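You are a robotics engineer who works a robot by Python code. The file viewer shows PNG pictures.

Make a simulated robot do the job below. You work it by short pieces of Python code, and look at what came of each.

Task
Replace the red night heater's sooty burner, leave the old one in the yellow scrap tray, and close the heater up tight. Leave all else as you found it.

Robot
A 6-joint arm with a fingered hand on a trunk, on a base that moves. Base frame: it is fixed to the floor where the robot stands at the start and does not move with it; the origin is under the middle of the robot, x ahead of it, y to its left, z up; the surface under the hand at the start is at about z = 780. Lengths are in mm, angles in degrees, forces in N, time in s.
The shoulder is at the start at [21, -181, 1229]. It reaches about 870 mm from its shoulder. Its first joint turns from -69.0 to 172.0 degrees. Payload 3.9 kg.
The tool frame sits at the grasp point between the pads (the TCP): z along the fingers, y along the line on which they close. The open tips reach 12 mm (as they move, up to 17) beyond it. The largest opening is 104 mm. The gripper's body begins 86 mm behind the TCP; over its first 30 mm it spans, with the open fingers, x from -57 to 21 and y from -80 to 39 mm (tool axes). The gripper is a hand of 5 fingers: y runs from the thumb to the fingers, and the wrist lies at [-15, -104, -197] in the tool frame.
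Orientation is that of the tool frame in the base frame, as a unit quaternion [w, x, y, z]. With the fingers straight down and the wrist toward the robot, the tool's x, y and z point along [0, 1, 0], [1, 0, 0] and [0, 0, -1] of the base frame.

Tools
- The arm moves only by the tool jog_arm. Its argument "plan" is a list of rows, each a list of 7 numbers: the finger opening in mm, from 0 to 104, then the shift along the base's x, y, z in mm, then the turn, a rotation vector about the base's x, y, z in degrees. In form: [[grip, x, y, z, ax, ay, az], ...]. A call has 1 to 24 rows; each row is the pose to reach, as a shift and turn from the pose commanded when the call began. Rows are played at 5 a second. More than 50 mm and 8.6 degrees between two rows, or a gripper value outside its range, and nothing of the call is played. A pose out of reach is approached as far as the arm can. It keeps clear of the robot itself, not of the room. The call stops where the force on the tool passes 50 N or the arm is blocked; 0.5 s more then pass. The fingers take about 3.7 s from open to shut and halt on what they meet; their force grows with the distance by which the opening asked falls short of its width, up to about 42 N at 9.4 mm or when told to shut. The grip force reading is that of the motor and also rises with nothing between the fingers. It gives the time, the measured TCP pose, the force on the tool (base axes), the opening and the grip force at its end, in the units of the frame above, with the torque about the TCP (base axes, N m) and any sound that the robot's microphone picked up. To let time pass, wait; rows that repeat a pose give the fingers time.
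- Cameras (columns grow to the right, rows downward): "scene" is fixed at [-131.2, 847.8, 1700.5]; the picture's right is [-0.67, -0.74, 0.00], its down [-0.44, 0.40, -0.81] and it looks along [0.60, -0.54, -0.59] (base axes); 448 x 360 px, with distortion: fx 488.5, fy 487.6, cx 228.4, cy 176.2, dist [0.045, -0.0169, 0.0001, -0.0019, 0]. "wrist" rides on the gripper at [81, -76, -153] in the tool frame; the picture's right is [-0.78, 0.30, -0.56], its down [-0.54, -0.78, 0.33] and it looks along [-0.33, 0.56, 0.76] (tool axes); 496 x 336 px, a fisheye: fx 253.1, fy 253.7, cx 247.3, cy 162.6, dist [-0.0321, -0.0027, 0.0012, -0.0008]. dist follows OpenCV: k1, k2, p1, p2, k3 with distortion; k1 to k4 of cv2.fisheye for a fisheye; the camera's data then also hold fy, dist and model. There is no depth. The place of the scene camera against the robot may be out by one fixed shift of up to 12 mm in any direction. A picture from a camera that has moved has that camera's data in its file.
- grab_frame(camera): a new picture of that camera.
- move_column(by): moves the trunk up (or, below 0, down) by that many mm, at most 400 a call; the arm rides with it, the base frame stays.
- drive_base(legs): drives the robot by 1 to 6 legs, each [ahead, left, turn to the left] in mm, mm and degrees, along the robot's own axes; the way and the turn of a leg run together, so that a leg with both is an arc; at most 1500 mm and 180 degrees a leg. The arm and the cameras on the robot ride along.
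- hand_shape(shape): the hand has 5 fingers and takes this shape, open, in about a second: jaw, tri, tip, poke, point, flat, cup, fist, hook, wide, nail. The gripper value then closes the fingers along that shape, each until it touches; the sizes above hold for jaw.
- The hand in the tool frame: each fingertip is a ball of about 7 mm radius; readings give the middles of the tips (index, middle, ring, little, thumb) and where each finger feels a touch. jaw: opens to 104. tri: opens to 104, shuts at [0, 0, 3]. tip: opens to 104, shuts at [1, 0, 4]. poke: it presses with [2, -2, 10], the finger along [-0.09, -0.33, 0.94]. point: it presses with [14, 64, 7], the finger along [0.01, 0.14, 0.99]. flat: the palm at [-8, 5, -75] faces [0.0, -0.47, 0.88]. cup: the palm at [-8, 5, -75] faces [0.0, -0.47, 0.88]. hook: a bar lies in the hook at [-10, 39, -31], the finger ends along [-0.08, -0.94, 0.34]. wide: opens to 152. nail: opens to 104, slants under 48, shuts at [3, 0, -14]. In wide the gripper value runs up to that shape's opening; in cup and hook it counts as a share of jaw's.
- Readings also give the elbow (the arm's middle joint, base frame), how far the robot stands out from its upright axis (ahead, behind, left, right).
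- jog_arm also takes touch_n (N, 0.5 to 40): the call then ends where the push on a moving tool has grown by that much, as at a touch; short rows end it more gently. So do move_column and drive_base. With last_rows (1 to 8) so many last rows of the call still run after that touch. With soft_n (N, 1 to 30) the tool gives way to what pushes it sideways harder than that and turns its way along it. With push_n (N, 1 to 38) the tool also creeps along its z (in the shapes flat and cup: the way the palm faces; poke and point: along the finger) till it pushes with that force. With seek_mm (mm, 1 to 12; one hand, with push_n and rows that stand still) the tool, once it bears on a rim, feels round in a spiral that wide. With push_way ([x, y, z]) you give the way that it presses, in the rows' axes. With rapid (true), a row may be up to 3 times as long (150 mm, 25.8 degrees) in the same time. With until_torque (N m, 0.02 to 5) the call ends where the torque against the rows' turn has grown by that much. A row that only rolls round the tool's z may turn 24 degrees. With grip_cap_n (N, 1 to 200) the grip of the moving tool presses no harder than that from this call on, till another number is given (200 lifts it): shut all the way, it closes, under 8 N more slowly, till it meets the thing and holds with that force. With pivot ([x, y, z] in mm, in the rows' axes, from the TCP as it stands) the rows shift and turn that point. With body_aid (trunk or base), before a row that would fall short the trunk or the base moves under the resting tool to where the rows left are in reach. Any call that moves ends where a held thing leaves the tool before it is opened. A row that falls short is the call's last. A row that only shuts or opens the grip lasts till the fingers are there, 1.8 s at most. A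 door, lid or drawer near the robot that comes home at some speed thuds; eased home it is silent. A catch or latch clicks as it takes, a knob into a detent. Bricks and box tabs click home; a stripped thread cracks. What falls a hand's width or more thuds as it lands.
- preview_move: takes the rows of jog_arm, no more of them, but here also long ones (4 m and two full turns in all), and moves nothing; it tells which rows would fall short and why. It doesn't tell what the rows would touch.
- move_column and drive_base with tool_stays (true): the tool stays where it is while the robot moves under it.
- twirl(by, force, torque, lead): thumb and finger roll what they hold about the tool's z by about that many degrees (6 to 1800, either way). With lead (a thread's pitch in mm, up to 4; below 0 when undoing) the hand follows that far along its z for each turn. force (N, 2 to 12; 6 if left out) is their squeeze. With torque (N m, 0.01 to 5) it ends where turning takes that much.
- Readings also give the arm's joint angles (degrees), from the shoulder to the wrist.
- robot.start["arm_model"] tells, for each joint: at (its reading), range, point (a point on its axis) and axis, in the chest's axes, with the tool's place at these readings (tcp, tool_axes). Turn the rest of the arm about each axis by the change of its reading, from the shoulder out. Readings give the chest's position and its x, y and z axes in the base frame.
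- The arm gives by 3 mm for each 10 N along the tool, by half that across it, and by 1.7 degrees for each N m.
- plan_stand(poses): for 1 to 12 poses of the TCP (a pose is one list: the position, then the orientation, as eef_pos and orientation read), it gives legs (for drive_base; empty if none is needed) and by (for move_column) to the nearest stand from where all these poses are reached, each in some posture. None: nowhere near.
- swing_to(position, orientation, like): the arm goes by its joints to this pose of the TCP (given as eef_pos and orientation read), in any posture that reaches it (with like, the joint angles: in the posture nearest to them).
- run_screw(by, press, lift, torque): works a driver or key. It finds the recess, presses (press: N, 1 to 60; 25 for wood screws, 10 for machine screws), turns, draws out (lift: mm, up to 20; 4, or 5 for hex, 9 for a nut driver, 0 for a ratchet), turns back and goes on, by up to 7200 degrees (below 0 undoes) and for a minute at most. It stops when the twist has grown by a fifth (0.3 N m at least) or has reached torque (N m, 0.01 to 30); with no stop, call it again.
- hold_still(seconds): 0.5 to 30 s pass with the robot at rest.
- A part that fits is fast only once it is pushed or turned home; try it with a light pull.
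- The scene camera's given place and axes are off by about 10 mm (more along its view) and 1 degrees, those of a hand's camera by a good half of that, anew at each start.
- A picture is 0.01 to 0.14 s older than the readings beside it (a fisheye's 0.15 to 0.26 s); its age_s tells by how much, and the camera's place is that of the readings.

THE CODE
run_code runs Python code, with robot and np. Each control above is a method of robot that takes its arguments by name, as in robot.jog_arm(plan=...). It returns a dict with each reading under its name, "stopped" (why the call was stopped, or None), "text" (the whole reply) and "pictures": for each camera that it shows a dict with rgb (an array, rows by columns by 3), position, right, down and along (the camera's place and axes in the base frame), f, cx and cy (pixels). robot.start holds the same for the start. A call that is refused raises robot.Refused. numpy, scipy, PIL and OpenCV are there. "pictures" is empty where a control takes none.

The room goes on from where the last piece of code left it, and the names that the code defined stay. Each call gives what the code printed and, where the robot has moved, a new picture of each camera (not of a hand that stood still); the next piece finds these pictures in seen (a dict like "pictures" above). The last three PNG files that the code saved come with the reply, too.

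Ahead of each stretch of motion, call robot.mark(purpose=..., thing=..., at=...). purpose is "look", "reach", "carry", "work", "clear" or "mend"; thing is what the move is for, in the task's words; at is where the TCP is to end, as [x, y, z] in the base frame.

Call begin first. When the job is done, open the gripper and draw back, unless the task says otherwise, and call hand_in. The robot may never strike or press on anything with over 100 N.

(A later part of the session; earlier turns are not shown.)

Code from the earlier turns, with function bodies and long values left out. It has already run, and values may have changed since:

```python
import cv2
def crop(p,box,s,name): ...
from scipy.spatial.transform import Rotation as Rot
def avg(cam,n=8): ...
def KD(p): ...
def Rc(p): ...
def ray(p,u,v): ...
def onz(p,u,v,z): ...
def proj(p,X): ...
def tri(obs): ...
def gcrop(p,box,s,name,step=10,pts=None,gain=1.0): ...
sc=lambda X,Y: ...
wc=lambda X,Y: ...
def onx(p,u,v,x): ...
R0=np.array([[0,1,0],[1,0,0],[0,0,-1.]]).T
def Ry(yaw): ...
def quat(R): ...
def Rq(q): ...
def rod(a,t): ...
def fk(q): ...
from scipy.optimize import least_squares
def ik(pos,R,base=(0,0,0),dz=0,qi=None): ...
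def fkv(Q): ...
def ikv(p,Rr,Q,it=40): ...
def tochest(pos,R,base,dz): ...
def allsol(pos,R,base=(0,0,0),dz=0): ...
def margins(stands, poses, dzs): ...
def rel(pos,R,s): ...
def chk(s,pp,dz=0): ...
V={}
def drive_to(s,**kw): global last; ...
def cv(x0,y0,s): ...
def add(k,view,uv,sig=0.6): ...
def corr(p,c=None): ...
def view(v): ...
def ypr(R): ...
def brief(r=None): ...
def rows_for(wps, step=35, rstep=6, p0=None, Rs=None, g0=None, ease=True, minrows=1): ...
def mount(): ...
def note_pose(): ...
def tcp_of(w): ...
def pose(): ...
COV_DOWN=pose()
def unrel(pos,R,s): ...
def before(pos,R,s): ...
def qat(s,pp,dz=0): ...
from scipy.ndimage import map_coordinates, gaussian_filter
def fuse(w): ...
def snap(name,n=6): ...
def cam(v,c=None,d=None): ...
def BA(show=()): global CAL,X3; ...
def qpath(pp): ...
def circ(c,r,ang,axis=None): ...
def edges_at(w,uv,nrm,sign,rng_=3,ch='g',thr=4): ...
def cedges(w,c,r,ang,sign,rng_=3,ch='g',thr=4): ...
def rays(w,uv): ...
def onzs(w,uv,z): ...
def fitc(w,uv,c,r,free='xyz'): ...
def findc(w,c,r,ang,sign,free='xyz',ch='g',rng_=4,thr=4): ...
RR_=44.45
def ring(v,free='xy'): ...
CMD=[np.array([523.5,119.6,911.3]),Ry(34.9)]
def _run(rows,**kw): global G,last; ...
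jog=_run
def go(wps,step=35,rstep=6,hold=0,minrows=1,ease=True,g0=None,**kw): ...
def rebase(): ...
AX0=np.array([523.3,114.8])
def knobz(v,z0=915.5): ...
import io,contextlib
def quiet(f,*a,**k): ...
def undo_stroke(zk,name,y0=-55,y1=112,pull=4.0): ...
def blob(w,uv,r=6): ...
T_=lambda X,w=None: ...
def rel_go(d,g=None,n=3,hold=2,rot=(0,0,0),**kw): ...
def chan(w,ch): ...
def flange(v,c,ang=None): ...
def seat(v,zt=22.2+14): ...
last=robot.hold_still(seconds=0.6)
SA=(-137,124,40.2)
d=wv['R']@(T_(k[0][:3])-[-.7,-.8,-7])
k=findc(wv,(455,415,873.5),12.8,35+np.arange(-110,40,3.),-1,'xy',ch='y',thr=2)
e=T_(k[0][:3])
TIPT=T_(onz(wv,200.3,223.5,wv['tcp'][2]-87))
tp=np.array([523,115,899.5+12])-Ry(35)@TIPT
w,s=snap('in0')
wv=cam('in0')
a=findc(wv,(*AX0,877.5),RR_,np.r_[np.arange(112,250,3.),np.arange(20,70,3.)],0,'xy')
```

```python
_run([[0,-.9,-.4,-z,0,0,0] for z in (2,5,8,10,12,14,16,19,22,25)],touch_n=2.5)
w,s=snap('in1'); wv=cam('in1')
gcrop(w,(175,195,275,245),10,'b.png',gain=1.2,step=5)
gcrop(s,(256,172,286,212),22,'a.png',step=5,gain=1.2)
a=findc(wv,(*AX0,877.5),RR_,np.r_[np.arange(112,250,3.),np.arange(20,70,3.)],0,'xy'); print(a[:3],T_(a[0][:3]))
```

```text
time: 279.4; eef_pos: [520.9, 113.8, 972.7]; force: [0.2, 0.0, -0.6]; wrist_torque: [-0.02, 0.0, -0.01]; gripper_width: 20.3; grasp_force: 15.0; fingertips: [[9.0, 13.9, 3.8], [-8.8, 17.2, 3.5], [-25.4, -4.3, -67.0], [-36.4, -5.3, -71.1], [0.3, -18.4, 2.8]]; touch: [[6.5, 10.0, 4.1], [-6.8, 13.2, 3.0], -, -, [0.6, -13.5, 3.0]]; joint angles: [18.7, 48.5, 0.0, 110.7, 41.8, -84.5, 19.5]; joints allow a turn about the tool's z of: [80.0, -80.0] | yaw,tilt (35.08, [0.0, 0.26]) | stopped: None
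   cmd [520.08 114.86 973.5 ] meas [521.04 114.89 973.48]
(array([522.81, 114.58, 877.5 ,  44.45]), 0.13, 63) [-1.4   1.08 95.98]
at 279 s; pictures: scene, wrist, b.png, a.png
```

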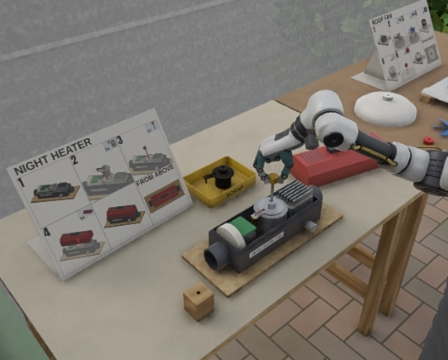

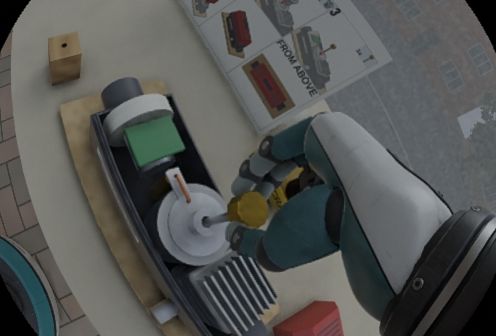

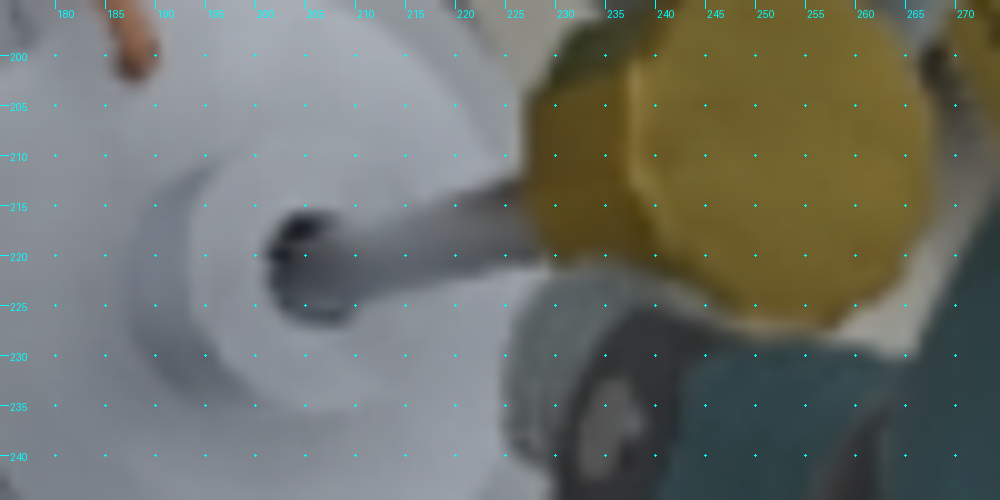

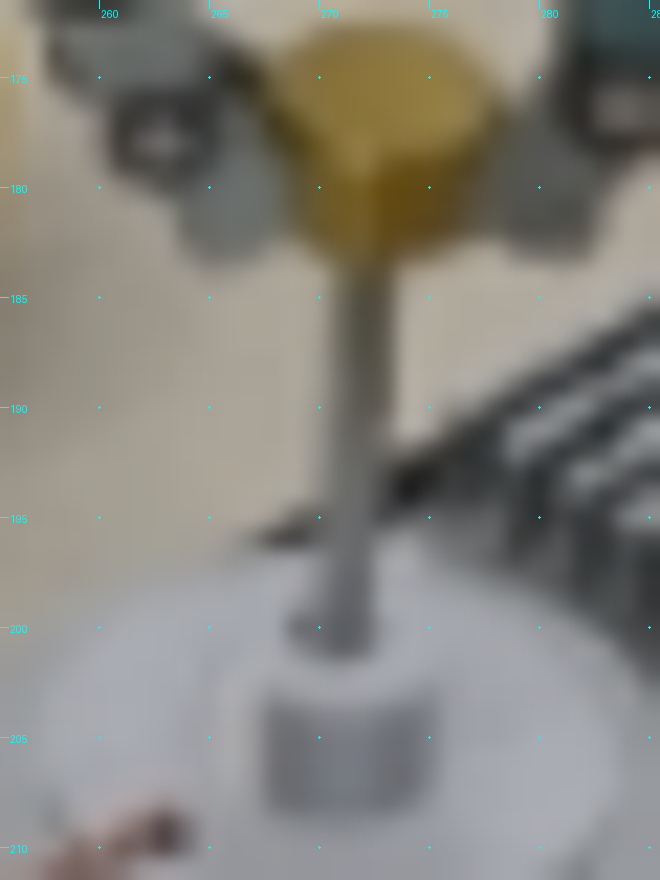

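```python
go([((521,115.5,950),Ry(40),0),((521,116,935),Ry(70),0),((521,116,923),Ry(110),0)],step=7,rstep=8)
w,s=snap('in2'); wv=cam('in2')
def ring(v,free='xy'):
    w=cam(v) if isinstance(v,str) else v; y=ypr(w['R'])[0]
    ang=y+np.arange(15,205,3.); ang=ang[np.abs((ang-90+180)%360-180)>20]
    return findc(w,(*AX0,877),RR_,ang,-1,free)
a=ring('in2'); print(a[:3],T_(a[0][:3]),knobz('in2',929))
```

```text
time: 283.0; eef_pos: [522.7, 114.7, 922.6]; force: [-0.2, -1.6, -0.8]; wrist_torque: [-0.09, 0.0, 0.02]; gripper_width: 20.3; grasp_force: 15.1; fingertips: [[9.0, 13.9, 3.8], [-8.8, 17.2, 3.5], [-25.4, -4.3, -67.0], [-36.4, -5.3, -71.1], [1.2, -19.3, 2.9]]; touch: [[5.8, 10.1, 3.3], [-5.9, 11.7, 2.6], -, -, [0.3, -14.6, 3.1]]; joint angles: [39.7, 41.9, 0.0, 74.2, 74.0, -105.0, -68.2]; joints allow a turn about the tool's z of: [170.0, -10.0] | yaw,tilt (109.81, [-0.27, 0.19]) | stopped: None
   cmd [521. 116. 923.] meas [522.67 114.94 922.93]
(array([523.24, 114.55, 877.  ,  44.45]), 0.09, 64) [-0.54 -0.76 45.92] (931.33, array([ 0.9 , -0.47]), 0.21, 50)
at 283 s; pictures: scene, wrist
```

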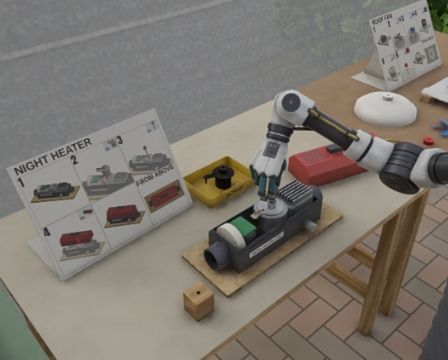

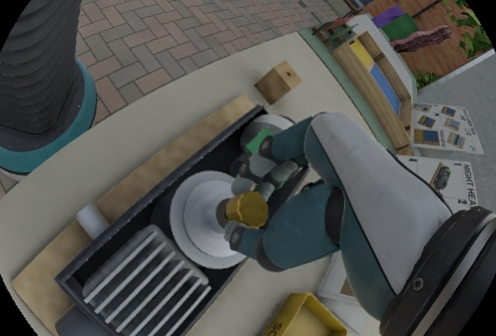

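```python
_run([[0,.2,-.2,-1.5*(i+1),0,0,0] for i in range(10)],touch_n=4)
w,s=snap('in3'); wv=cam('in3')
a=ring('in3'); print(a[:3],T_(a[0][:3]),knobz('in3',921))
gcrop(w,(170,150,290,275),8,'b.png',gain=1.2)
```

```text
time: 284.6; eef_pos: [521.6, 114.1, 918.0]; force: [-2.2, -1.6, -0.6]; wrist_torque: [-0.06, 0.03, 0.01]; gripper_width: 19.1; grasp_force: 15.6; fingertips: [[9.0, 13.9, 3.9], [-7.3, 16.7, 3.5], [-25.4, -4.3, -67.0], [-36.4, -5.3, -71.1], [-0.3, -17.4, 2.7]]; touch: [[5.8, 10.4, 3.9], [-6.0, 13.4, 3.5], -, -, [-0.2, -12.8, 2.4]]; joint angles: [39.5, 41.7, 0.0, 73.5, 73.7, -104.5, -69.0]; joints allow a turn about the tool's z of: [170.0, -10.0]; stopped in row 5: the force on the tool changed by as much as was asked; the commanded pose now lies on the row's line, as far along as the tool got | yaw,tilt (110.04, [-0.19, 0.43]) | stopped: stopped in row 5: the force on the tool changed by as much as was asked; the commanded pose now lies on the row's line, as far along as the tool got
   cmd [522.35 114.68 917.66] meas [522.35 114.68 917.66]
(array([522.42, 114.27, 877.  ,  44.45]), 0.09, 64) [ 0.03 -0.66 40.66] (927.12, array([ 1.25, -0.65]), 0.15, 48)
at 285 s; pictures: scene, wrist, b.png
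```

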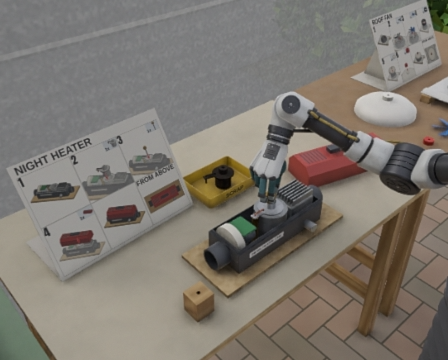

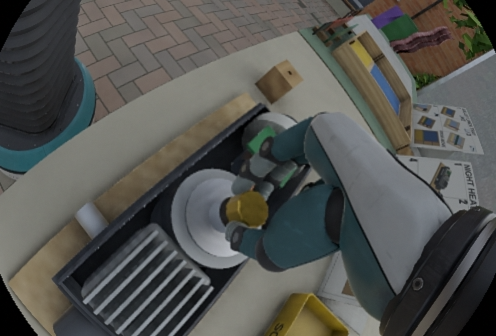

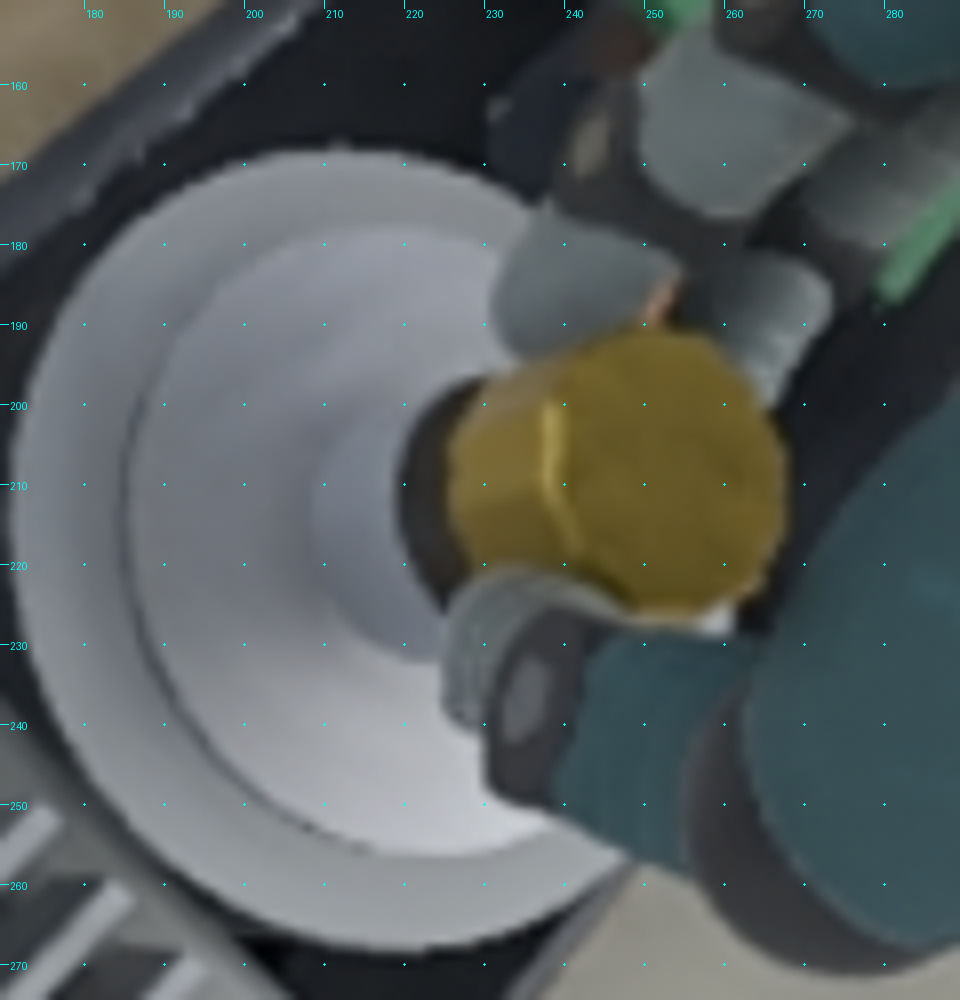

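```python
_run([[0,-1.2,-1.1,0,0,0,0]]+[[0,-1.3,-1.2,-1*(i+1),0,0,0] for i in range(9)],touch_n=5)
w,s=snap('in4'); wv=cam('in4')
a=ring('in4'); print(a[:3],T_(a[0][:3]),knobz('in4',921))
gcrop(w,(170,150,290,275),8,'b.png',gain=1.2)
```

```text
time: 287.0; eef_pos: [521.4, 113.3, 914.0]; force: [-1.1, -0.7, 1.3]; wrist_torque: [0.02, 0.03, -0.02]; gripper_width: 19.1; grasp_force: 15.2; fingertips: [[9.4, 14.8, 3.8], [-8.1, 17.8, 3.0], [-25.4, -4.3, -67.0], [-36.4, -5.3, -71.1], [-0.3, -17.4, 2.7]]; touch: [[6.1, 10.9, 3.9], [-6.8, 12.8, 3.1], -, -, [-1.2, -13.0, 1.8]]; joint angles: [38.5, 42.0, 0.0, 74.0, 74.3, -103.8, -69.0]; joints allow a turn about the tool's z of: [170.0, -10.0]; stopped in row 9: the force on the tool changed by as much as was asked; the commanded pose now lies on the row's line, as far along as the tool got | yaw,tilt (109.92, [-0.1, 0.56]) | stopped: stopped in row 9: the force on the tool changed by as much as was asked; the commanded pose now lies on the row's line, as far along as the tool got
   cmd [521.89 113.15 914.22] meas [521.89 113.15 914.22]
(array([523.82, 114.44, 877.  ,  44.45]), 0.17, 64) [-2.25  0.23 37.22] (919.64, array([ 0.07, -0.04]), 0.19, 50)
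at 287 s; pictures: scene, wrist, b.png
```

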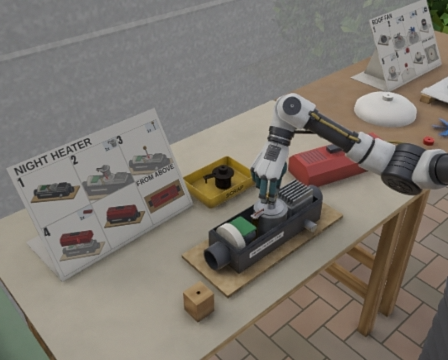

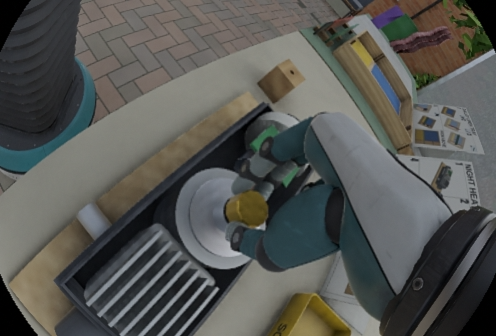

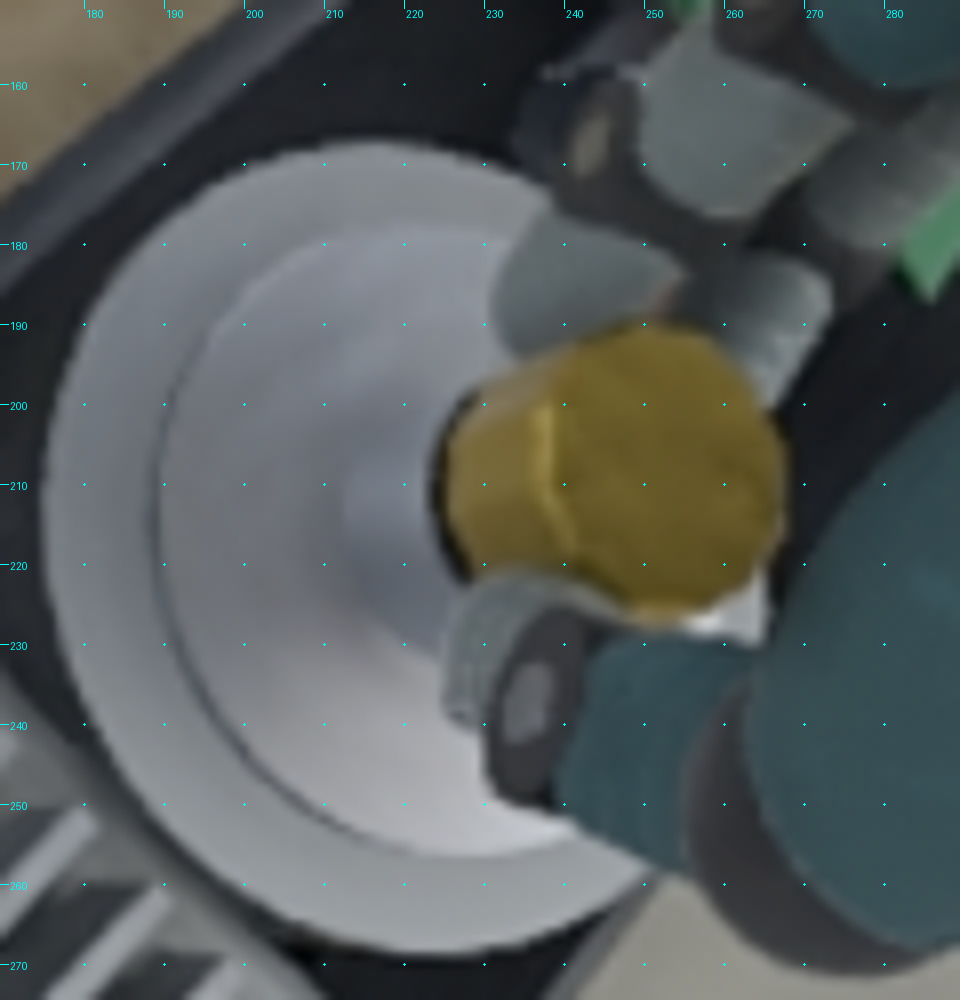

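```python
robot.mark(purpose='work',thing="burner's thumb screw",at=[523,115,909])
AXC=np.array([523.0,114.0])
def arc(y0,y1,z0,z1,g=0,off=(-1.2,0),dy=-1.0):
    ys=np.linspace(y0,y1,7)[1:]; zs=np.linspace(z0,z1,6)
    return [(np.array([AXC[0],AXC[1]+dy*min(1,(i+1)/2),z])-Ry(y)@[off[0],off[1],0],Ry(y),g) for i,(y,z) in enumerate(zip(ys,zs))]
go(arc(110,-55,912.4,911.2),rstep=10,until_torque=0.3)
w,s=snap('t1'); wv=cam('t1')
a=ring('t1'); print(a[:3],T_(a[0][:3]),knobz('t1',919))
```

```text
time: 291.8; eef_pos: [523.9, 115.1, 911.7]; force: [2.1, 3.2, 3.5]; wrist_torque: [-0.02, -0.05, 0.01]; gripper_width: 19.3; grasp_force: 14.8; fingertips: [[9.0, 13.6, 3.9], [-8.1, 17.8, 3.0], [-25.4, -4.3, -67.0], [-36.4, -5.3, -71.1], [1.9, -17.9, 1.3]]; touch: [[6.9, 11.3, 4.5], [-6.4, 13.1, 3.6], -, -, [1.7, -13.7, 2.3]]; joint angles: [35.5, 13.4, 0.0, 81.6, -27.5, -110.8, 76.7]; joints allow a turn about the tool's z of: [10.0, -180.0] | yaw,tilt (-54.72, [0.19, 0.54]) | stopped: None
   cmd [523.98 113.69 911.2 ] meas [524.47 115.68 911.92]
(array([522.93, 114.85, 877.  ,  44.45]), 0.16, 51) [-2.04  0.02 34.9 ] (919.6, array([ 0.11, -0.02]), 0.1, 50)
at 292 s; pictures: scene, wrist
```

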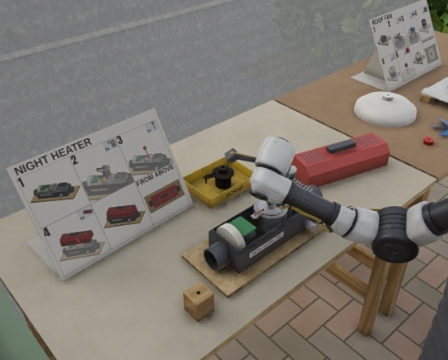

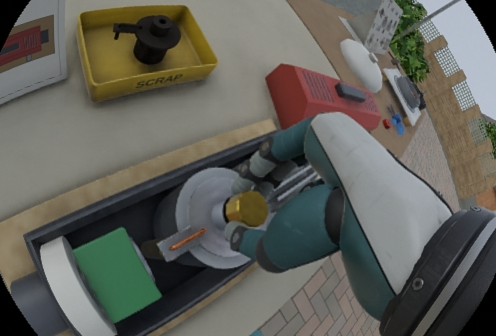

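```python
def tight_stroke(zk,name,y1=-55,rstep=11,cap=15,tq=0.2,push=1.5):
    z=zk-6.0
    quiet(jog,[[37,0,0,z-CMD[0][2],0,0,0]])
    quiet(go,[((522.2,115.0,z+.5),Ry(112),37)],rstep=16)
    snap(name+'a',4); ka=knobz(name+'a',zk); print(name,'open: touch',last.get('touch'),'knob',ka,'tcp',V[name+'a'][0]['tcp'])
    quiet(jog,[[0,0,0,0,0,0,0]],grip_cap_n=cap)
    quiet(go,arc(112,y1,z-push*.6,z-push-.6,off=(-.8,0)),rstep=rstep,until_torque=tq)
    w,s=snap(name); k=knobz(name,zk); print(name,'t',last['time'],'F',last['force'],'T',last['wrist_torque'],'grip',last['grasp_force'],'yaw',ypr(w['R'])[0],'tcp',w['tcp'],'knob',k)
    return ka[0],k[0]
zk=919.3; NT=1
for i in range(3):
    NT+=1
    ka,k=tight_stroke(zk,'t%d'%NT)
    zk=((ka-.57)+k+(zk-.57))/3
    if last['stopped']: break
print(zk)
```

```text
t2 open: touch None knob (919.11, array([ 0.08, -0.04]), 0.19, 46) tcp [521.71 116.02 913.18]
t2 t 302.2 F [5.9, -2.1, 2.5] T [-0.03, -0.04, 0.05] grip 15.3 yaw -54.95 tcp [525.04 112.63 914.15] knob (918.74, array([ 0.06, -0.01]), 0.17, 50)
t3 open: touch None knob (918.8, array([-0.33,  0.16]), 0.18, 49) tcp [522.14 115.85 912.46]
t3 t 313.6 F [4.2, 1.0, 1.6] T [0.01, -0.01, 0.04] grip 15.4 yaw -54.69 tcp [522.14 114.84 910.96] knob (918.31, array([-0.13,  0.03]), 0.17, 50)
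t4 open: touch None knob (918.26, array([-0.04,  0.02]), 0.18, 45) tcp [520.62 116.3  911.16]
t4 t 324.6 F [2.7, 2.0, 1.9] T [0.0, -0.01, 0.01] grip 14.6 yaw -54.78 tcp [524.91 113.57 910.26] knob (917.36, array([ 0.09, -0.02]), 0.09, 50)
917.5644444444443
at 325 s; pictures: scene, wrist
```

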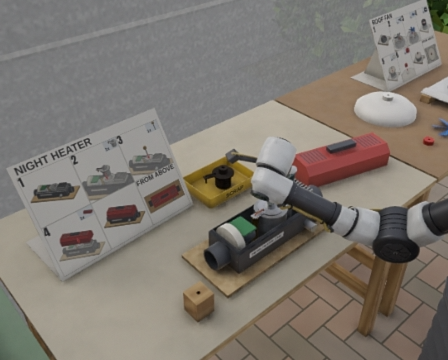

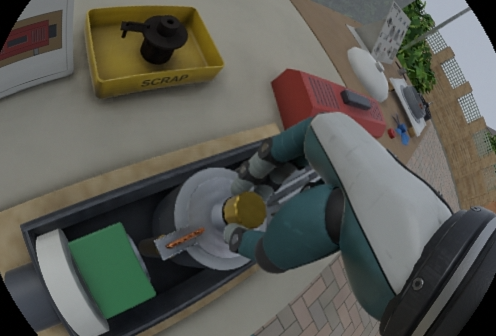

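```python
for i in range(6):
    NT+=1
    ka,k=tight_stroke(zk,'t%d'%NT,rstep=11 if zk>915.4 else 9.2,push=.8,tq=.15)
    zk=((ka-.57)+k+(zk-.57))/3
    if last['stopped'] or last['wrist_torque'][2]>.12: break
print(zk)
gcrop(V['t%d'%NT][0],(190,160,290,260),9,'b.png',gain=1.2)
```

```text
t5 open: touch None knob (917.64, array([-0.34,  0.17]), 0.15, 45) tcp [523.11 115.97 911.6 ]
t5 t 335.2 F [1.5, -0.9, 1.8] T [-0.01, -0.03, 0.03] grip 15.1 yaw -54.85 tcp [523.52 113.36 910.29] knob (916.52, array([-0.06,  0.01]), 0.15, 50)
t6 open: touch None knob (917.59, array([-0.21,  0.1 ]), 0.18, 50) tcp [521.11 116.61 910.95]
t6 t 346.5 F [3.4, -0.4, 1.8] T [-0.01, -0.04, 0.0] grip 14.8 yaw -54.82 tcp [524.55 114.3  910.65] knob (916.33, array([ 0.03, -0.01]), 0.1, 50)
t7 open: touch None knob (916.78, array([-0.3 ,  0.15]), 0.2, 47) tcp [521.16 114.88 910.98]
t7 t 357.5 F [2.5, 3.5, 2.4] T [0.0, 0.0, 0.05] grip 14.9 yaw -55.16 tcp [523.14 115.21 909.35] knob (915.64, array([ 0.29, -0.07]), 0.13, 50)
t8 open: touch None knob (916.09, array([-0.25,  0.12]), 0.17, 50) tcp [521.33 114.65 909.13]
t8 t 369.2 F [3.1, 2.3, 0.2] T [0.01, -0.04, 0.03] grip 14.4 yaw -54.77 tcp [524.87 114.92 908.5 ] knob (914.84, array([-0.05,  0.01]), 0.12, 50)
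t9 open: touch None knob (915.73, array([-0.46,  0.23]), 0.2, 50) tcp [522.06 114.43 908.62]
!! stopped in row 19: the torque grew by the amount asked; the commanded pose is now the measured one None
t9 t 380.9 F [0.4, 1.0, 0.2] T [-0.01, -0.01, 0.07] grip 14.9 yaw -22.63 tcp [522.8  115.76 907.62] knob (914.78, array([0.13, 0.05]), 0.17, 50)
914.8713763145861
at 381 s; pictures: scene, wrist, b.png
```

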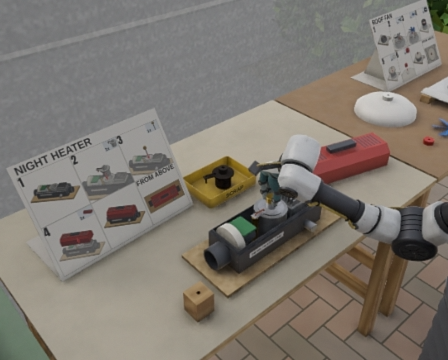

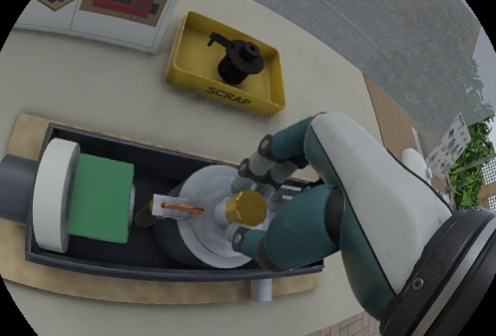

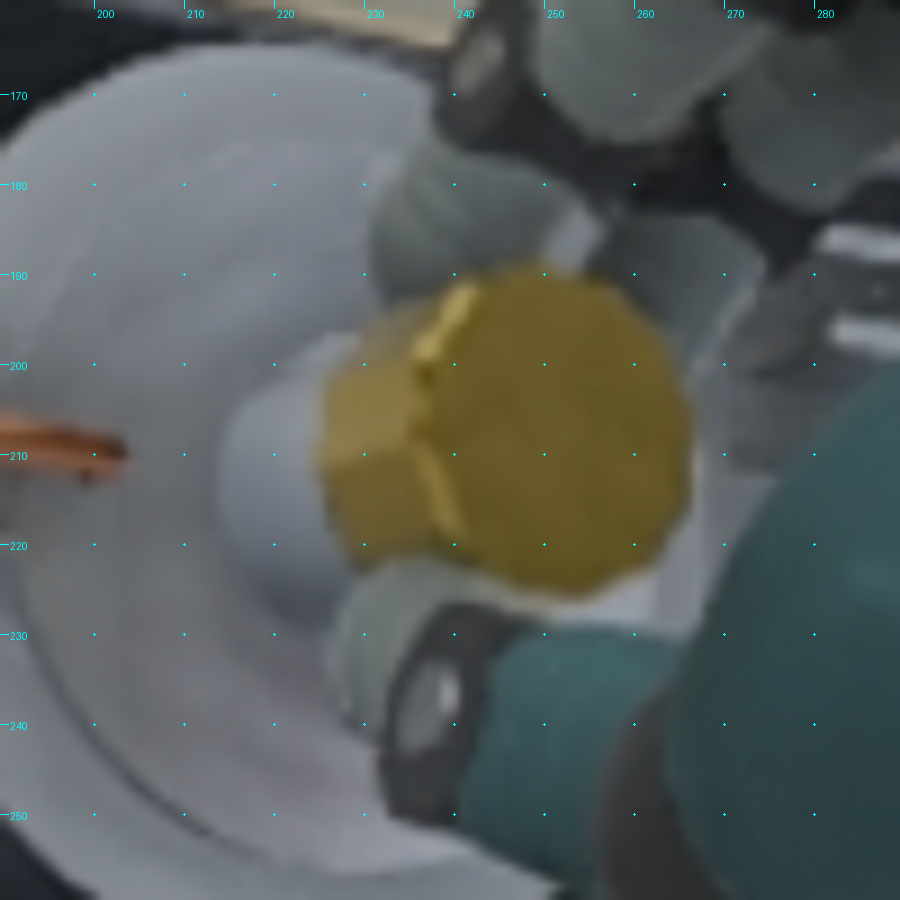

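```python
def facet(v,N=None):
    w=cam(v); y=ypr(w['R'])[0]; a=ring(v,'xy')[0]; z=914.5
    k=findc(w,(a[0],a[1],z),12.8,y+np.arange(-120,50,1.5),-1,'xy',ch='y',thr=3)
    X=onzs(w,k[3],z)[:,:2]-k[0][:2]; th=np.arctan2(X[:,1],X[:,0]); r=np.hypot(*X.T); ok=np.abs(r-12.8)<.8; th,r=th[ok],r[ok]; out=[]
    for n in ([N] if N else (8,10,12)):
        A=np.c_[np.ones_like(th),np.cos(th),np.sin(th),np.cos(n*th),np.sin(n*th)]; c=np.linalg.lstsq(A,r,rcond=None)[0]
        out.append((n,round(float(np.hypot(c[3],c[4])),2),round(float(np.degrees(np.arctan2(c[4],c[3]))/n%(360/n)),1)))
    return out,y
for v in ('pin_pre','pin_grip','scr0','scr1','scr2','t9a','t9'): print(v,facet(v))
_run([[0,0,0,0,0,0,0]]*3+[[0,0,0,0,0,0,-a] for a in (2,4,6,8,8,8)],grip_cap_n=35,until_torque=.35)
snap('tt1'); print(facet('tt1'))
```

```text
pin_pre ([(8, 0.13, 29.0), (10, 0.06, 21.9), (12, 0.14, 12.3)], 35.02)
pin_grip ([(8, 0.02, 33.7), (10, 0.12, 12.4), (12, 0.17, 12.4)], 35.02)
scr0 ([(8, 0.05, 5.4), (10, 0.09, 24.0), (12, 0.16, 14.5)], 10.21)
scr1 ([(8, 0.03, 8.2), (10, 0.17, 31.5), (12, 0.17, 25.2)], 27.74)
scr2 ([(8, 0.09, 7.0), (10, 0.11, 10.5), (12, 0.17, 22.4)], 109.74)
t9a ([(8, 0.13, 41.5), (10, 0.09, 6.7), (12, 0.23, 12.3)], 112.04)
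t9 ([(8, 0.06, 20.3), (10, 0.06, 20.8), (12, 0.22, 9.1)], -22.63)
time: 382.8; eef_pos: [523.1, 113.5, 909.3]; force: [3.9, 1.3, 0.7]; mean force: [3.93, 0.73, 1.25]; wrist_torque: [-0.11, -0.14, 0.13]; gripper_width: 13.8; grasp_force: 34.8; fingertips: [[8.4, 14.5, 4.6], [-7.1, 15.2, 2.2], [-24.7, -4.0, -64.4], [-36.3, -5.1, -70.5], [-1.3, -17.2, 3.2]]; touch: [[7.3, 9.8, 3.5], [-4.8, 12.5, 6.2], -, -, [-0.6, -14.4, 3.1]]; joint angles: [27.9, 17.1, 0.0, 93.3, -18.1, -102.2, 58.3]; joints allow a turn about the tool's z of: [30.0, -150.0] | yaw,tilt (-30.41, [-0.11, 0.2]) | stopped: None
   cmd [522.8  115.76 907.62] meas [523.98 114.5  909.21]
([(8, 0.04, 28.1), (10, 0.1, 18.1), (12, 0.17, 1.4)], -30.37)
at 383 s; pictures: scene, wrist
```

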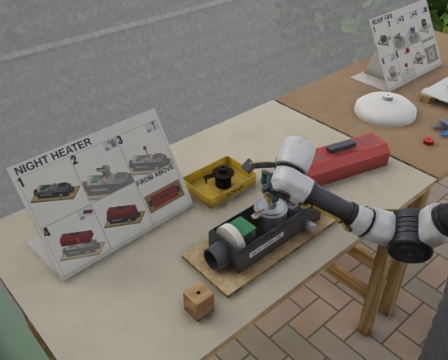

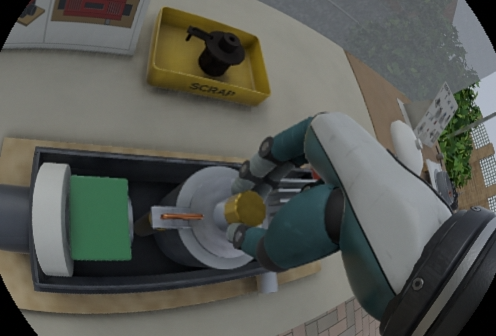

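```python
for i in range(3):
    _run([[0,.3,0,0,0,0,-a] for a in (2,4,6,8,8,8)],until_torque=.25)
    snap('tt%d'%(2+i)); print(facet('tt%d'%(2+i),12),knobz('tt%d'%(2+i)))
    if last['stopped'] or last['wrist_torque'][2]>.3: break
```

```text
time: 384.3; eef_pos: [523.6, 116.0, 908.5]; force: [2.2, 2.4, 0.2]; mean force: [0.67, 2.29, 0.02]; wrist_torque: [-0.04, -0.04, 0.31]; gripper_width: 14.0; grasp_force: 35.0; fingertips: [[7.4, 13.6, 4.2], [-8.7, 14.2, 4.4], [-25.0, -3.8, -65.8], [-37.0, -4.7, -70.3], [-2.5, -18.2, 2.1]]; touch: [[4.9, 11.6, 3.8], [-6.8, 12.4, 4.9], -, -, [-2.0, -14.1, 2.2]]; joint angles: [30.2, 15.5, 0.0, 89.6, -22.1, -104.8, 64.0]; joints allow a turn about the tool's z of: [30.0, -160.0] | yaw,tilt (-38.3, [-0.05, 0.1]) | stopped: None
   cmd [523.1  115.76 907.62] meas [524.28 115.92 908.39]
([(12, 0.26, 2.6)], -38.26) (914.7, array([-0.02, -0.  ]), 0.18, 50)
at 384 s; pictures: scene, wrist
```

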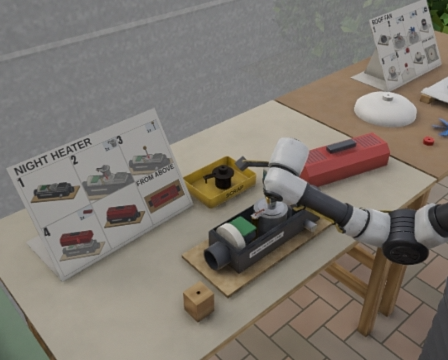

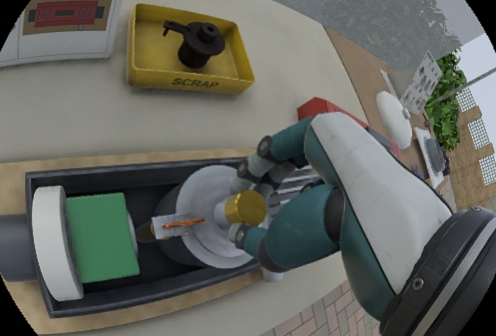

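```python
_run([[0,0,0,0,0,0,-a] for a in (2,4,6,7,7,7)],until_torque=.22)
snap('tt3'); print(facet('tt3',12),knobz('tt3'))
gcrop(V['tt3'][0],(140,150,290,280),7,'b.png',gain=1.2)
```

```text
time: 386.6; eef_pos: [523.9, 116.1, 908.5]; force: [1.2, 2.8, -0.4]; mean force: [2.46, 2.72, -0.36]; wrist_torque: [-0.01, -0.03, 0.48]; gripper_width: 14.2; grasp_force: 35.4; fingertips: [[7.4, 13.6, 4.2], [-8.7, 14.2, 4.4], [-25.0, -3.8, -65.8], [-37.0, -4.7, -70.3], [-2.5, -18.2, 2.1]]; touch: [[4.9, 11.2, 3.7], [-7.6, 11.5, 4.0], -, -, [-2.1, -14.4, 1.9]]; joint angles: [32.0, 14.5, 0.0, 86.6, -24.6, -106.8, 69.0]; joints allow a turn about the tool's z of: [20.0, -170.0] | yaw,tilt (-44.72, [0.08, 0.41]) | stopped: None
   cmd [523.1  115.76 907.62] meas [524.56 116.09 908.45]
([(12, 0.2, 22.9)], -44.74) (914.79, array([ 0.15, -0.01]), 0.13, 50)
at 387 s; pictures: scene, wrist, b.png
```

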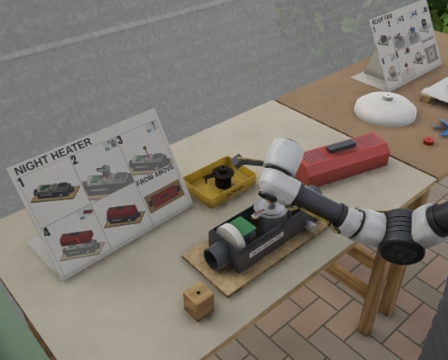

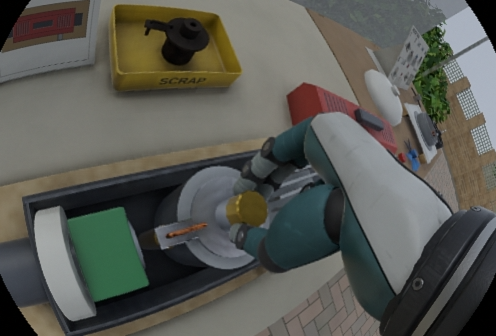

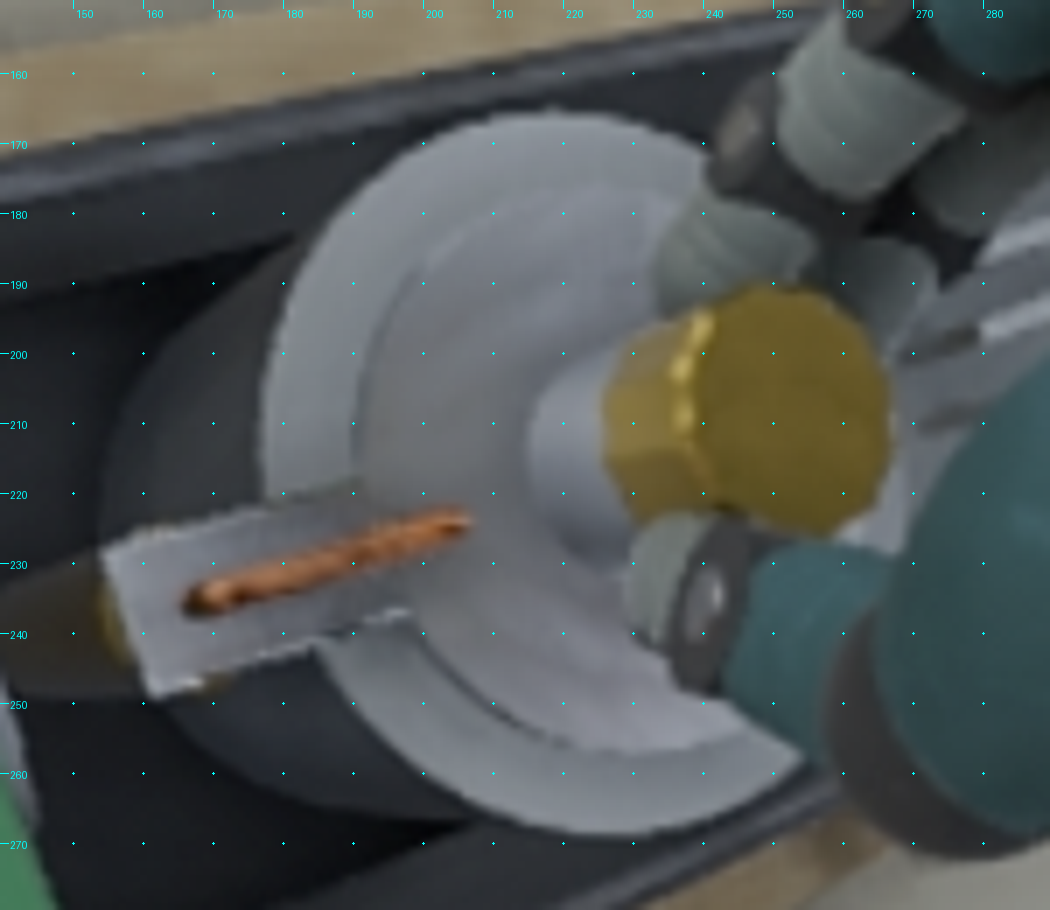

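```python
robot.mark(purpose='clear',thing="burner's thumb screw",at=[524,110,960])
_run([[0,0,0,0,0,0,a] for a in (2,4,5,5)],grip_cap_n=8)
_run([[40,0,0,0,0,0,0]])
snap('tt4'); print(facet('tt4',12),knobz('tt4'))
robot.mark(purpose='reach',thing="night heater's cover",at=[596,-277,867])
go([((523.5,115,935),Ry(-36),44),((545,70,960),Ry(-22),44),((600,-20,960),Ry(-5),44)],step=20,rstep=6)
snap('cv0')
last=robot.hand_shape(shape='jaw'); G=104
with contextlib.redirect_stdout(io.StringIO()): drive_to((-145,124,25))
print(last['robot x, y, heading'],last['stopped']); rebase(); print(CMD[0],ypr(CMD[1]))
cp=COV_DOWN[0]+COV_DOWN[1]@[0,7,0]; print(cp)
go([(cp+[0,10,70],Ry(-15.3),50),(cp+[0,0,22],Ry(-15.3),48)],step=14,g0=55,hold=3)
w,s=snap('cv1')
```

```text
time: 387.9; eef_pos: [523.8, 113.2, 908.4]; force: [-2.0, -1.8, -0.2]; wrist_torque: [-0.01, 0.02, 0.16]; gripper_width: 17.7; grasp_force: 7.9; fingertips: [[9.9, 15.4, 4.4], [-11.0, 14.3, 4.1], [-25.0, -3.8, -65.8], [-37.0, -4.7, -70.3], [0.8, -18.9, 2.6]]; touch: [[5.1, 11.2, 4.2], [-8.5, 10.0, 3.9], -, -, [1.5, -13.5, 2.3]]; joint angles: [30.8, 15.2, 0.0, 88.7, -22.7, -105.6, 65.6]; joints allow a turn about the tool's z of: [20.0, -160.0] | yaw,tilt (-40.46, [-0.25, 0.26]) | stopped: None
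   cmd [523.1  115.76 907.62] meas [523.73 112.61 908.54]
time: 389.5; eef_pos: [524.0, 114.9, 909.0]; force: [-0.2, -0.3, 0.1]; mean force: [-0.27, -0.36, -0.08]; wrist_torque: [0.02, 0.02, 0.01]; gripper_width: 39.2; grasp_force: 0.1; fingertips: [[8.7, 27.5, 4.5], [-9.0, 26.8, 4.2], [-25.1, -6.0, -56.5], [-36.1, -7.9, -62.4], [-0.3, -27.9, 3.1]]; joint angles: [30.9, 15.2, 0.0, 88.6, -22.8, -105.7, 65.8]; joints allow a turn about the tool's z of: [20.0, -160.0] | yaw,tilt (-40.71, [-0.25, 0.26]) | stopped: None
   cmd [523.1  115.76 907.62] meas [523.72 114.95 909.1 ]
([(12, 0.17, 23.6)], -40.72) (914.46, array([0.06, 0.  ]), 0.19, 50)
time: 393.2; eef_pos: [599.8, -19.7, 960.9]; force: [0.9, -0.1, -0.7]; wrist_torque: [0.01, 0.0, -0.02]; gripper_width: 42.2; grasp_force: 0.1; fingertips: [[8.7, 28.0, 4.2], [-8.7, 28.5, 4.7], [-24.7, -6.7, -55.1], [-36.1, -7.9, -62.4], [0.7, -29.1, 3.5]]; joint angles: [16.6, 56.5, 0.0, 95.5, 30.1, -82.4, 47.4]; joints allow a turn about the tool's z of: [100.0, -100.0] | yaw,tilt (-5.27, [-0.25, -0.07]) | stopped: None
   cmd [600. -20. 960.] meas [600.09 -20.17 960.51]
[-142.2, 125.5, 25.0] None
[ 529.44 -203.27  960.45] (-20.2, [-0.28, 0.1])
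[ 596.47 -277.5   867.07]
time: 399.6; eef_pos: [596.8, -278.6, 889.3]; force: [-0.6, -0.5, 0.0]; mean force: [-0.14, -0.05, 0.0]; wrist_torque: [0.02, 0.0, 0.01]; gripper_width: 48.3; grasp_force: 0.2; fingertips: [[6.3, 31.3, 4.0], [-11.1, 30.8, 3.6], [-27.5, 32.2, -0.5], [-43.1, 34.6, -12.2], [0.0, -32.2, 3.1]]; joint angles: [34.0, 47.7, 0.0, 58.8, 27.8, -63.3, 19.5]; joints allow a turn about the tool's z of: [60.0, -40.0] | yaw,tilt (-15.44, [0.02, 0.16]) | stopped: None
   cmd [ 596.47 -277.5   889.07] meas [ 596.84 -278.08  889.8 ]
at 400 s; pictures: scene, wrist
```

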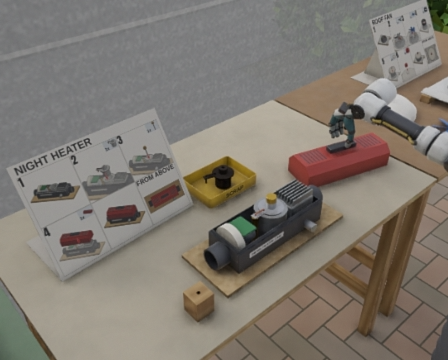

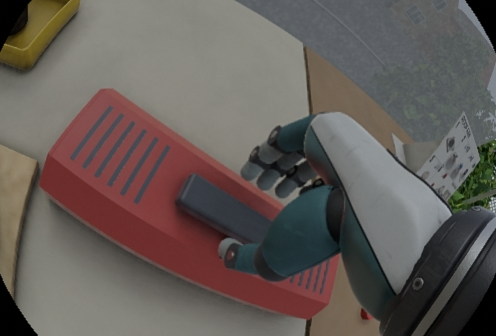

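```python
def seg(A,B,n,sign=0,t0=.08,t1=.92):
    A,B=np.array(A),np.array(B); return [(A+(B-A)*t,(B-A)/np.linalg.norm(B-A),sign) for t in np.linspace(t0,t1,n)]
def edge1(w,uv,nrm,sign,rng_,ch,thr):
    g=gaussian_filter(chan(w,ch),.6); t=np.arange(-rng_,rng_+.01,.1); Pp=uv[:,None]+t[None,:,None]*nrm[:,None]
    pr=map_coordinates(g,[Pp[...,1],Pp[...,0]],order=3,mode='nearest'); d=np.gradient(pr,.1,axis=1)
    dd=np.where(sign[:,None]==0,np.abs(d),d*sign[:,None]); k=dd.argmax(1)
    ok=(k>1)&(k<len(t)-2)&(dd.max(1)>thr)&(uv[:,1]<333)&(uv[:,0]>3)
    return uv+t[k][:,None]*nrm,ok,np.sign(d[np.arange(len(k)),k])
def nrmls(w,X,Tg):
    uv=proj(w,X); tg=proj(w,X+Tg)-uv; n=np.c_[tg[:,1],-tg[:,0]]; return uv,n/np.linalg.norm(n,axis=1,keepdims=True)
from matplotlib.path import Path as MPath
```

```text
Traceback (most recent call last):
  File "code85", line 12, in <module>
    from matplotlib.path import Path as MPath
ModuleNotFoundError: No module named 'matplotlib'
at 400 s; pictures: none, as the robot has not moved
```

```python
HM=np.zeros((336,496),np.uint8); cv2.fillPoly(HM,[np.array([(228,180),(260,120),(330,100),(496,100),(496,336),(380,336),(350,275),(335,258),(280,287),(215,272),(212,225),(235,205)])],1)
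def free(uv): return HM[np.clip(uv[:,1].round().astype(int),0,335),np.clip(uv[:,0].round().astype(int),0,495)]==0
ey=X3['top_nl']-X3['top_nr']; ey/=np.linalg.norm(ey); ex=np.cross(ey,[0,0,1])
CC=np.mean([X3[k] for k in ('top_nl','top_nr','top_fl','top_fr')],0); print(CC)
M=[]
for i in range(6):
    f_=X3['sl1f']+(X3['sl6f']-X3['sl1f'])*i/5; n_=X3['sl1n']+(X3['sl6n']-X3['sl1n'])*i/5
    for mir in (0,1):
        A,B=(f_,n_) if not mir else (f_-2*ey*((f_-CC)@ey),n_-2*ey*((n_-CC)@ey))
        M+=seg(A+ey*2,B+ey*2,5)+seg(A-ey*2,B-ey*2,5)+[(A,ey,0),(B,ey,0)]*2
for a_,b_,n in (('top_nl','top_fl',12),('top_nl','sh_nl',6),('sh_nl','sh_nr',40),('sh_nr','top_nr',8),('top_nr','top_fr',12)): M+=seg(X3[a_],X3[b_],n)
M+=seg(X3['sh_fl'],X3['sh_fl']-ey*150,15)
MX=np.array([m[0] for m in M]);MTg=np.array([m[1] for m in M])
wr=cam('3'); uv,n=nrmls(wr,MX,MTg); e,ok,sg=edge1(wr,uv,n,np.zeros(len(MX)),1.6,'r',4); ok&=free(uv)
o,d=rays(wr,e); MX=(o+d*((MX-o)*d).sum(1)[:,None])[ok]; MTg=MTg[ok]; MS=sg[ok]; print(len(MX))
def coverpose(v,p0,R0_,rs=(4,3,2,1.5),ret=False):
    w=cam(v) if isinstance(v,str) else v; x=np.r_[p0,Rot.from_matrix(R0_).as_rotvec()]
    tr=lambda x,X:Rot.from_rotvec(x[3:]).apply(X-CC)+x[:3]
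    for r_ in rs:
        uv,n=nrmls(w,tr(x,MX),Rot.from_rotvec(x[3:]).apply(MTg)); e,ok,_=edge1(w,uv,n,MS,r_,'r',3); ok&=free(uv)
        s=least_squares(lambda x:((proj(w,tr(x,MX[ok]))-e[ok])*n[ok]).sum(1),x,loss='cauchy',f_scale=.3*r_/1.5,x_scale=[1,1,1,.01,.01,.01]); x=s.x
    R=Rot.from_rotvec(x[3:]).as_matrix()
    print(v if isinstance(v,str) else '','centre',x[:3],'rot',np.degrees(x[3:]),'in tool',T_(x[:3],w),'rel rot',np.degrees(Rot.from_matrix(R0@w['R'].T@R).as_rotvec()),'n',ok.sum(),'err %.2f'%np.median(np.abs(s.fun)))
    return (x[:3],R,e[ok])
for v in ('2','3','cover_grip'): cpz=coverpose(v,CC,np.eye(3))
wg=cam('cover_grip'); CT=T_(cpz[0],wg); CR=wg['R'].T@cpz[1]
for v in ('cover_up1','cover_up2','cover_over','cover_down'):
    w=cam(v); c=coverpose(v,w['tcp']+w['R']@CT,w['R']@CR)
c1_=coverpose('cv1',c[0]+w['R']@[0,7,0],c[1],rs=(6,5,4,3,2,1.5))
gcrop(V['cv1'][0],(20,70,360,336),3.6,'a.png',pts=c1_[2],step=20)
```

```text
[522.8  124.82 929.61]
204
2 centre [522.88 124.74 928.98] rot [ 0.21  0.68 -0.07] in tool [  7.98   1.85 105.99] rel rot [0.26 0.3  0.29] n 161 err 0.10
3 centre [522.8  124.82 929.61] rot [0. 0. 0.] in tool [-4.83 -4.31 19.64] rel rot [ 0.06 -0.03  0.63] n 204 err 0.00
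cover_grip centre [522.86 125.12 930.48] rot [-0.03 -0.04 -0.05] in tool [-5.02 -4.42 11.32] rel rot [-0.05  0.08  0.41] n 198 err 0.09
cover_up1 centre [521.56 126.47 945.8 ] rot [-0.79  0.23 -1.53] in tool [-4.28 -4.71 11.86] rel rot [-0.84  0.12 -0.8 ] n 198 err 0.10
cover_up2 centre [ 522.91  125.32 1017.84] rot [-1.06  0.22 -2.41] in tool [-4.28 -4.72 11.92] rel rot [-1.05  0.13 -1.66] n 195 err 0.10
cover_over centre [ 584.59 -276.98  873.88] rot [ -0.43  -0.35 -13.6 ] in tool [-5.05 -4.74 11.96] rel rot [-0.26 -0.01  1.03] n 201 err 0.10
cover_down centre [ 583.77 -279.5   855.05] rot [ -0.38  -0.16 -14.79] in tool [-5.26 -4.79 11.97] rel rot [-0.31  0.12  0.49] n 201 err 0.10
cv1 centre [ 594.18 -282.66  855.77] rot [ -0.07   0.05 -15.85] in tool [-5.25 -1.32 34.01] rel rot [-0.28  0.   -0.46] n 196 err 0.10
at 400 s; pictures: a.png
```

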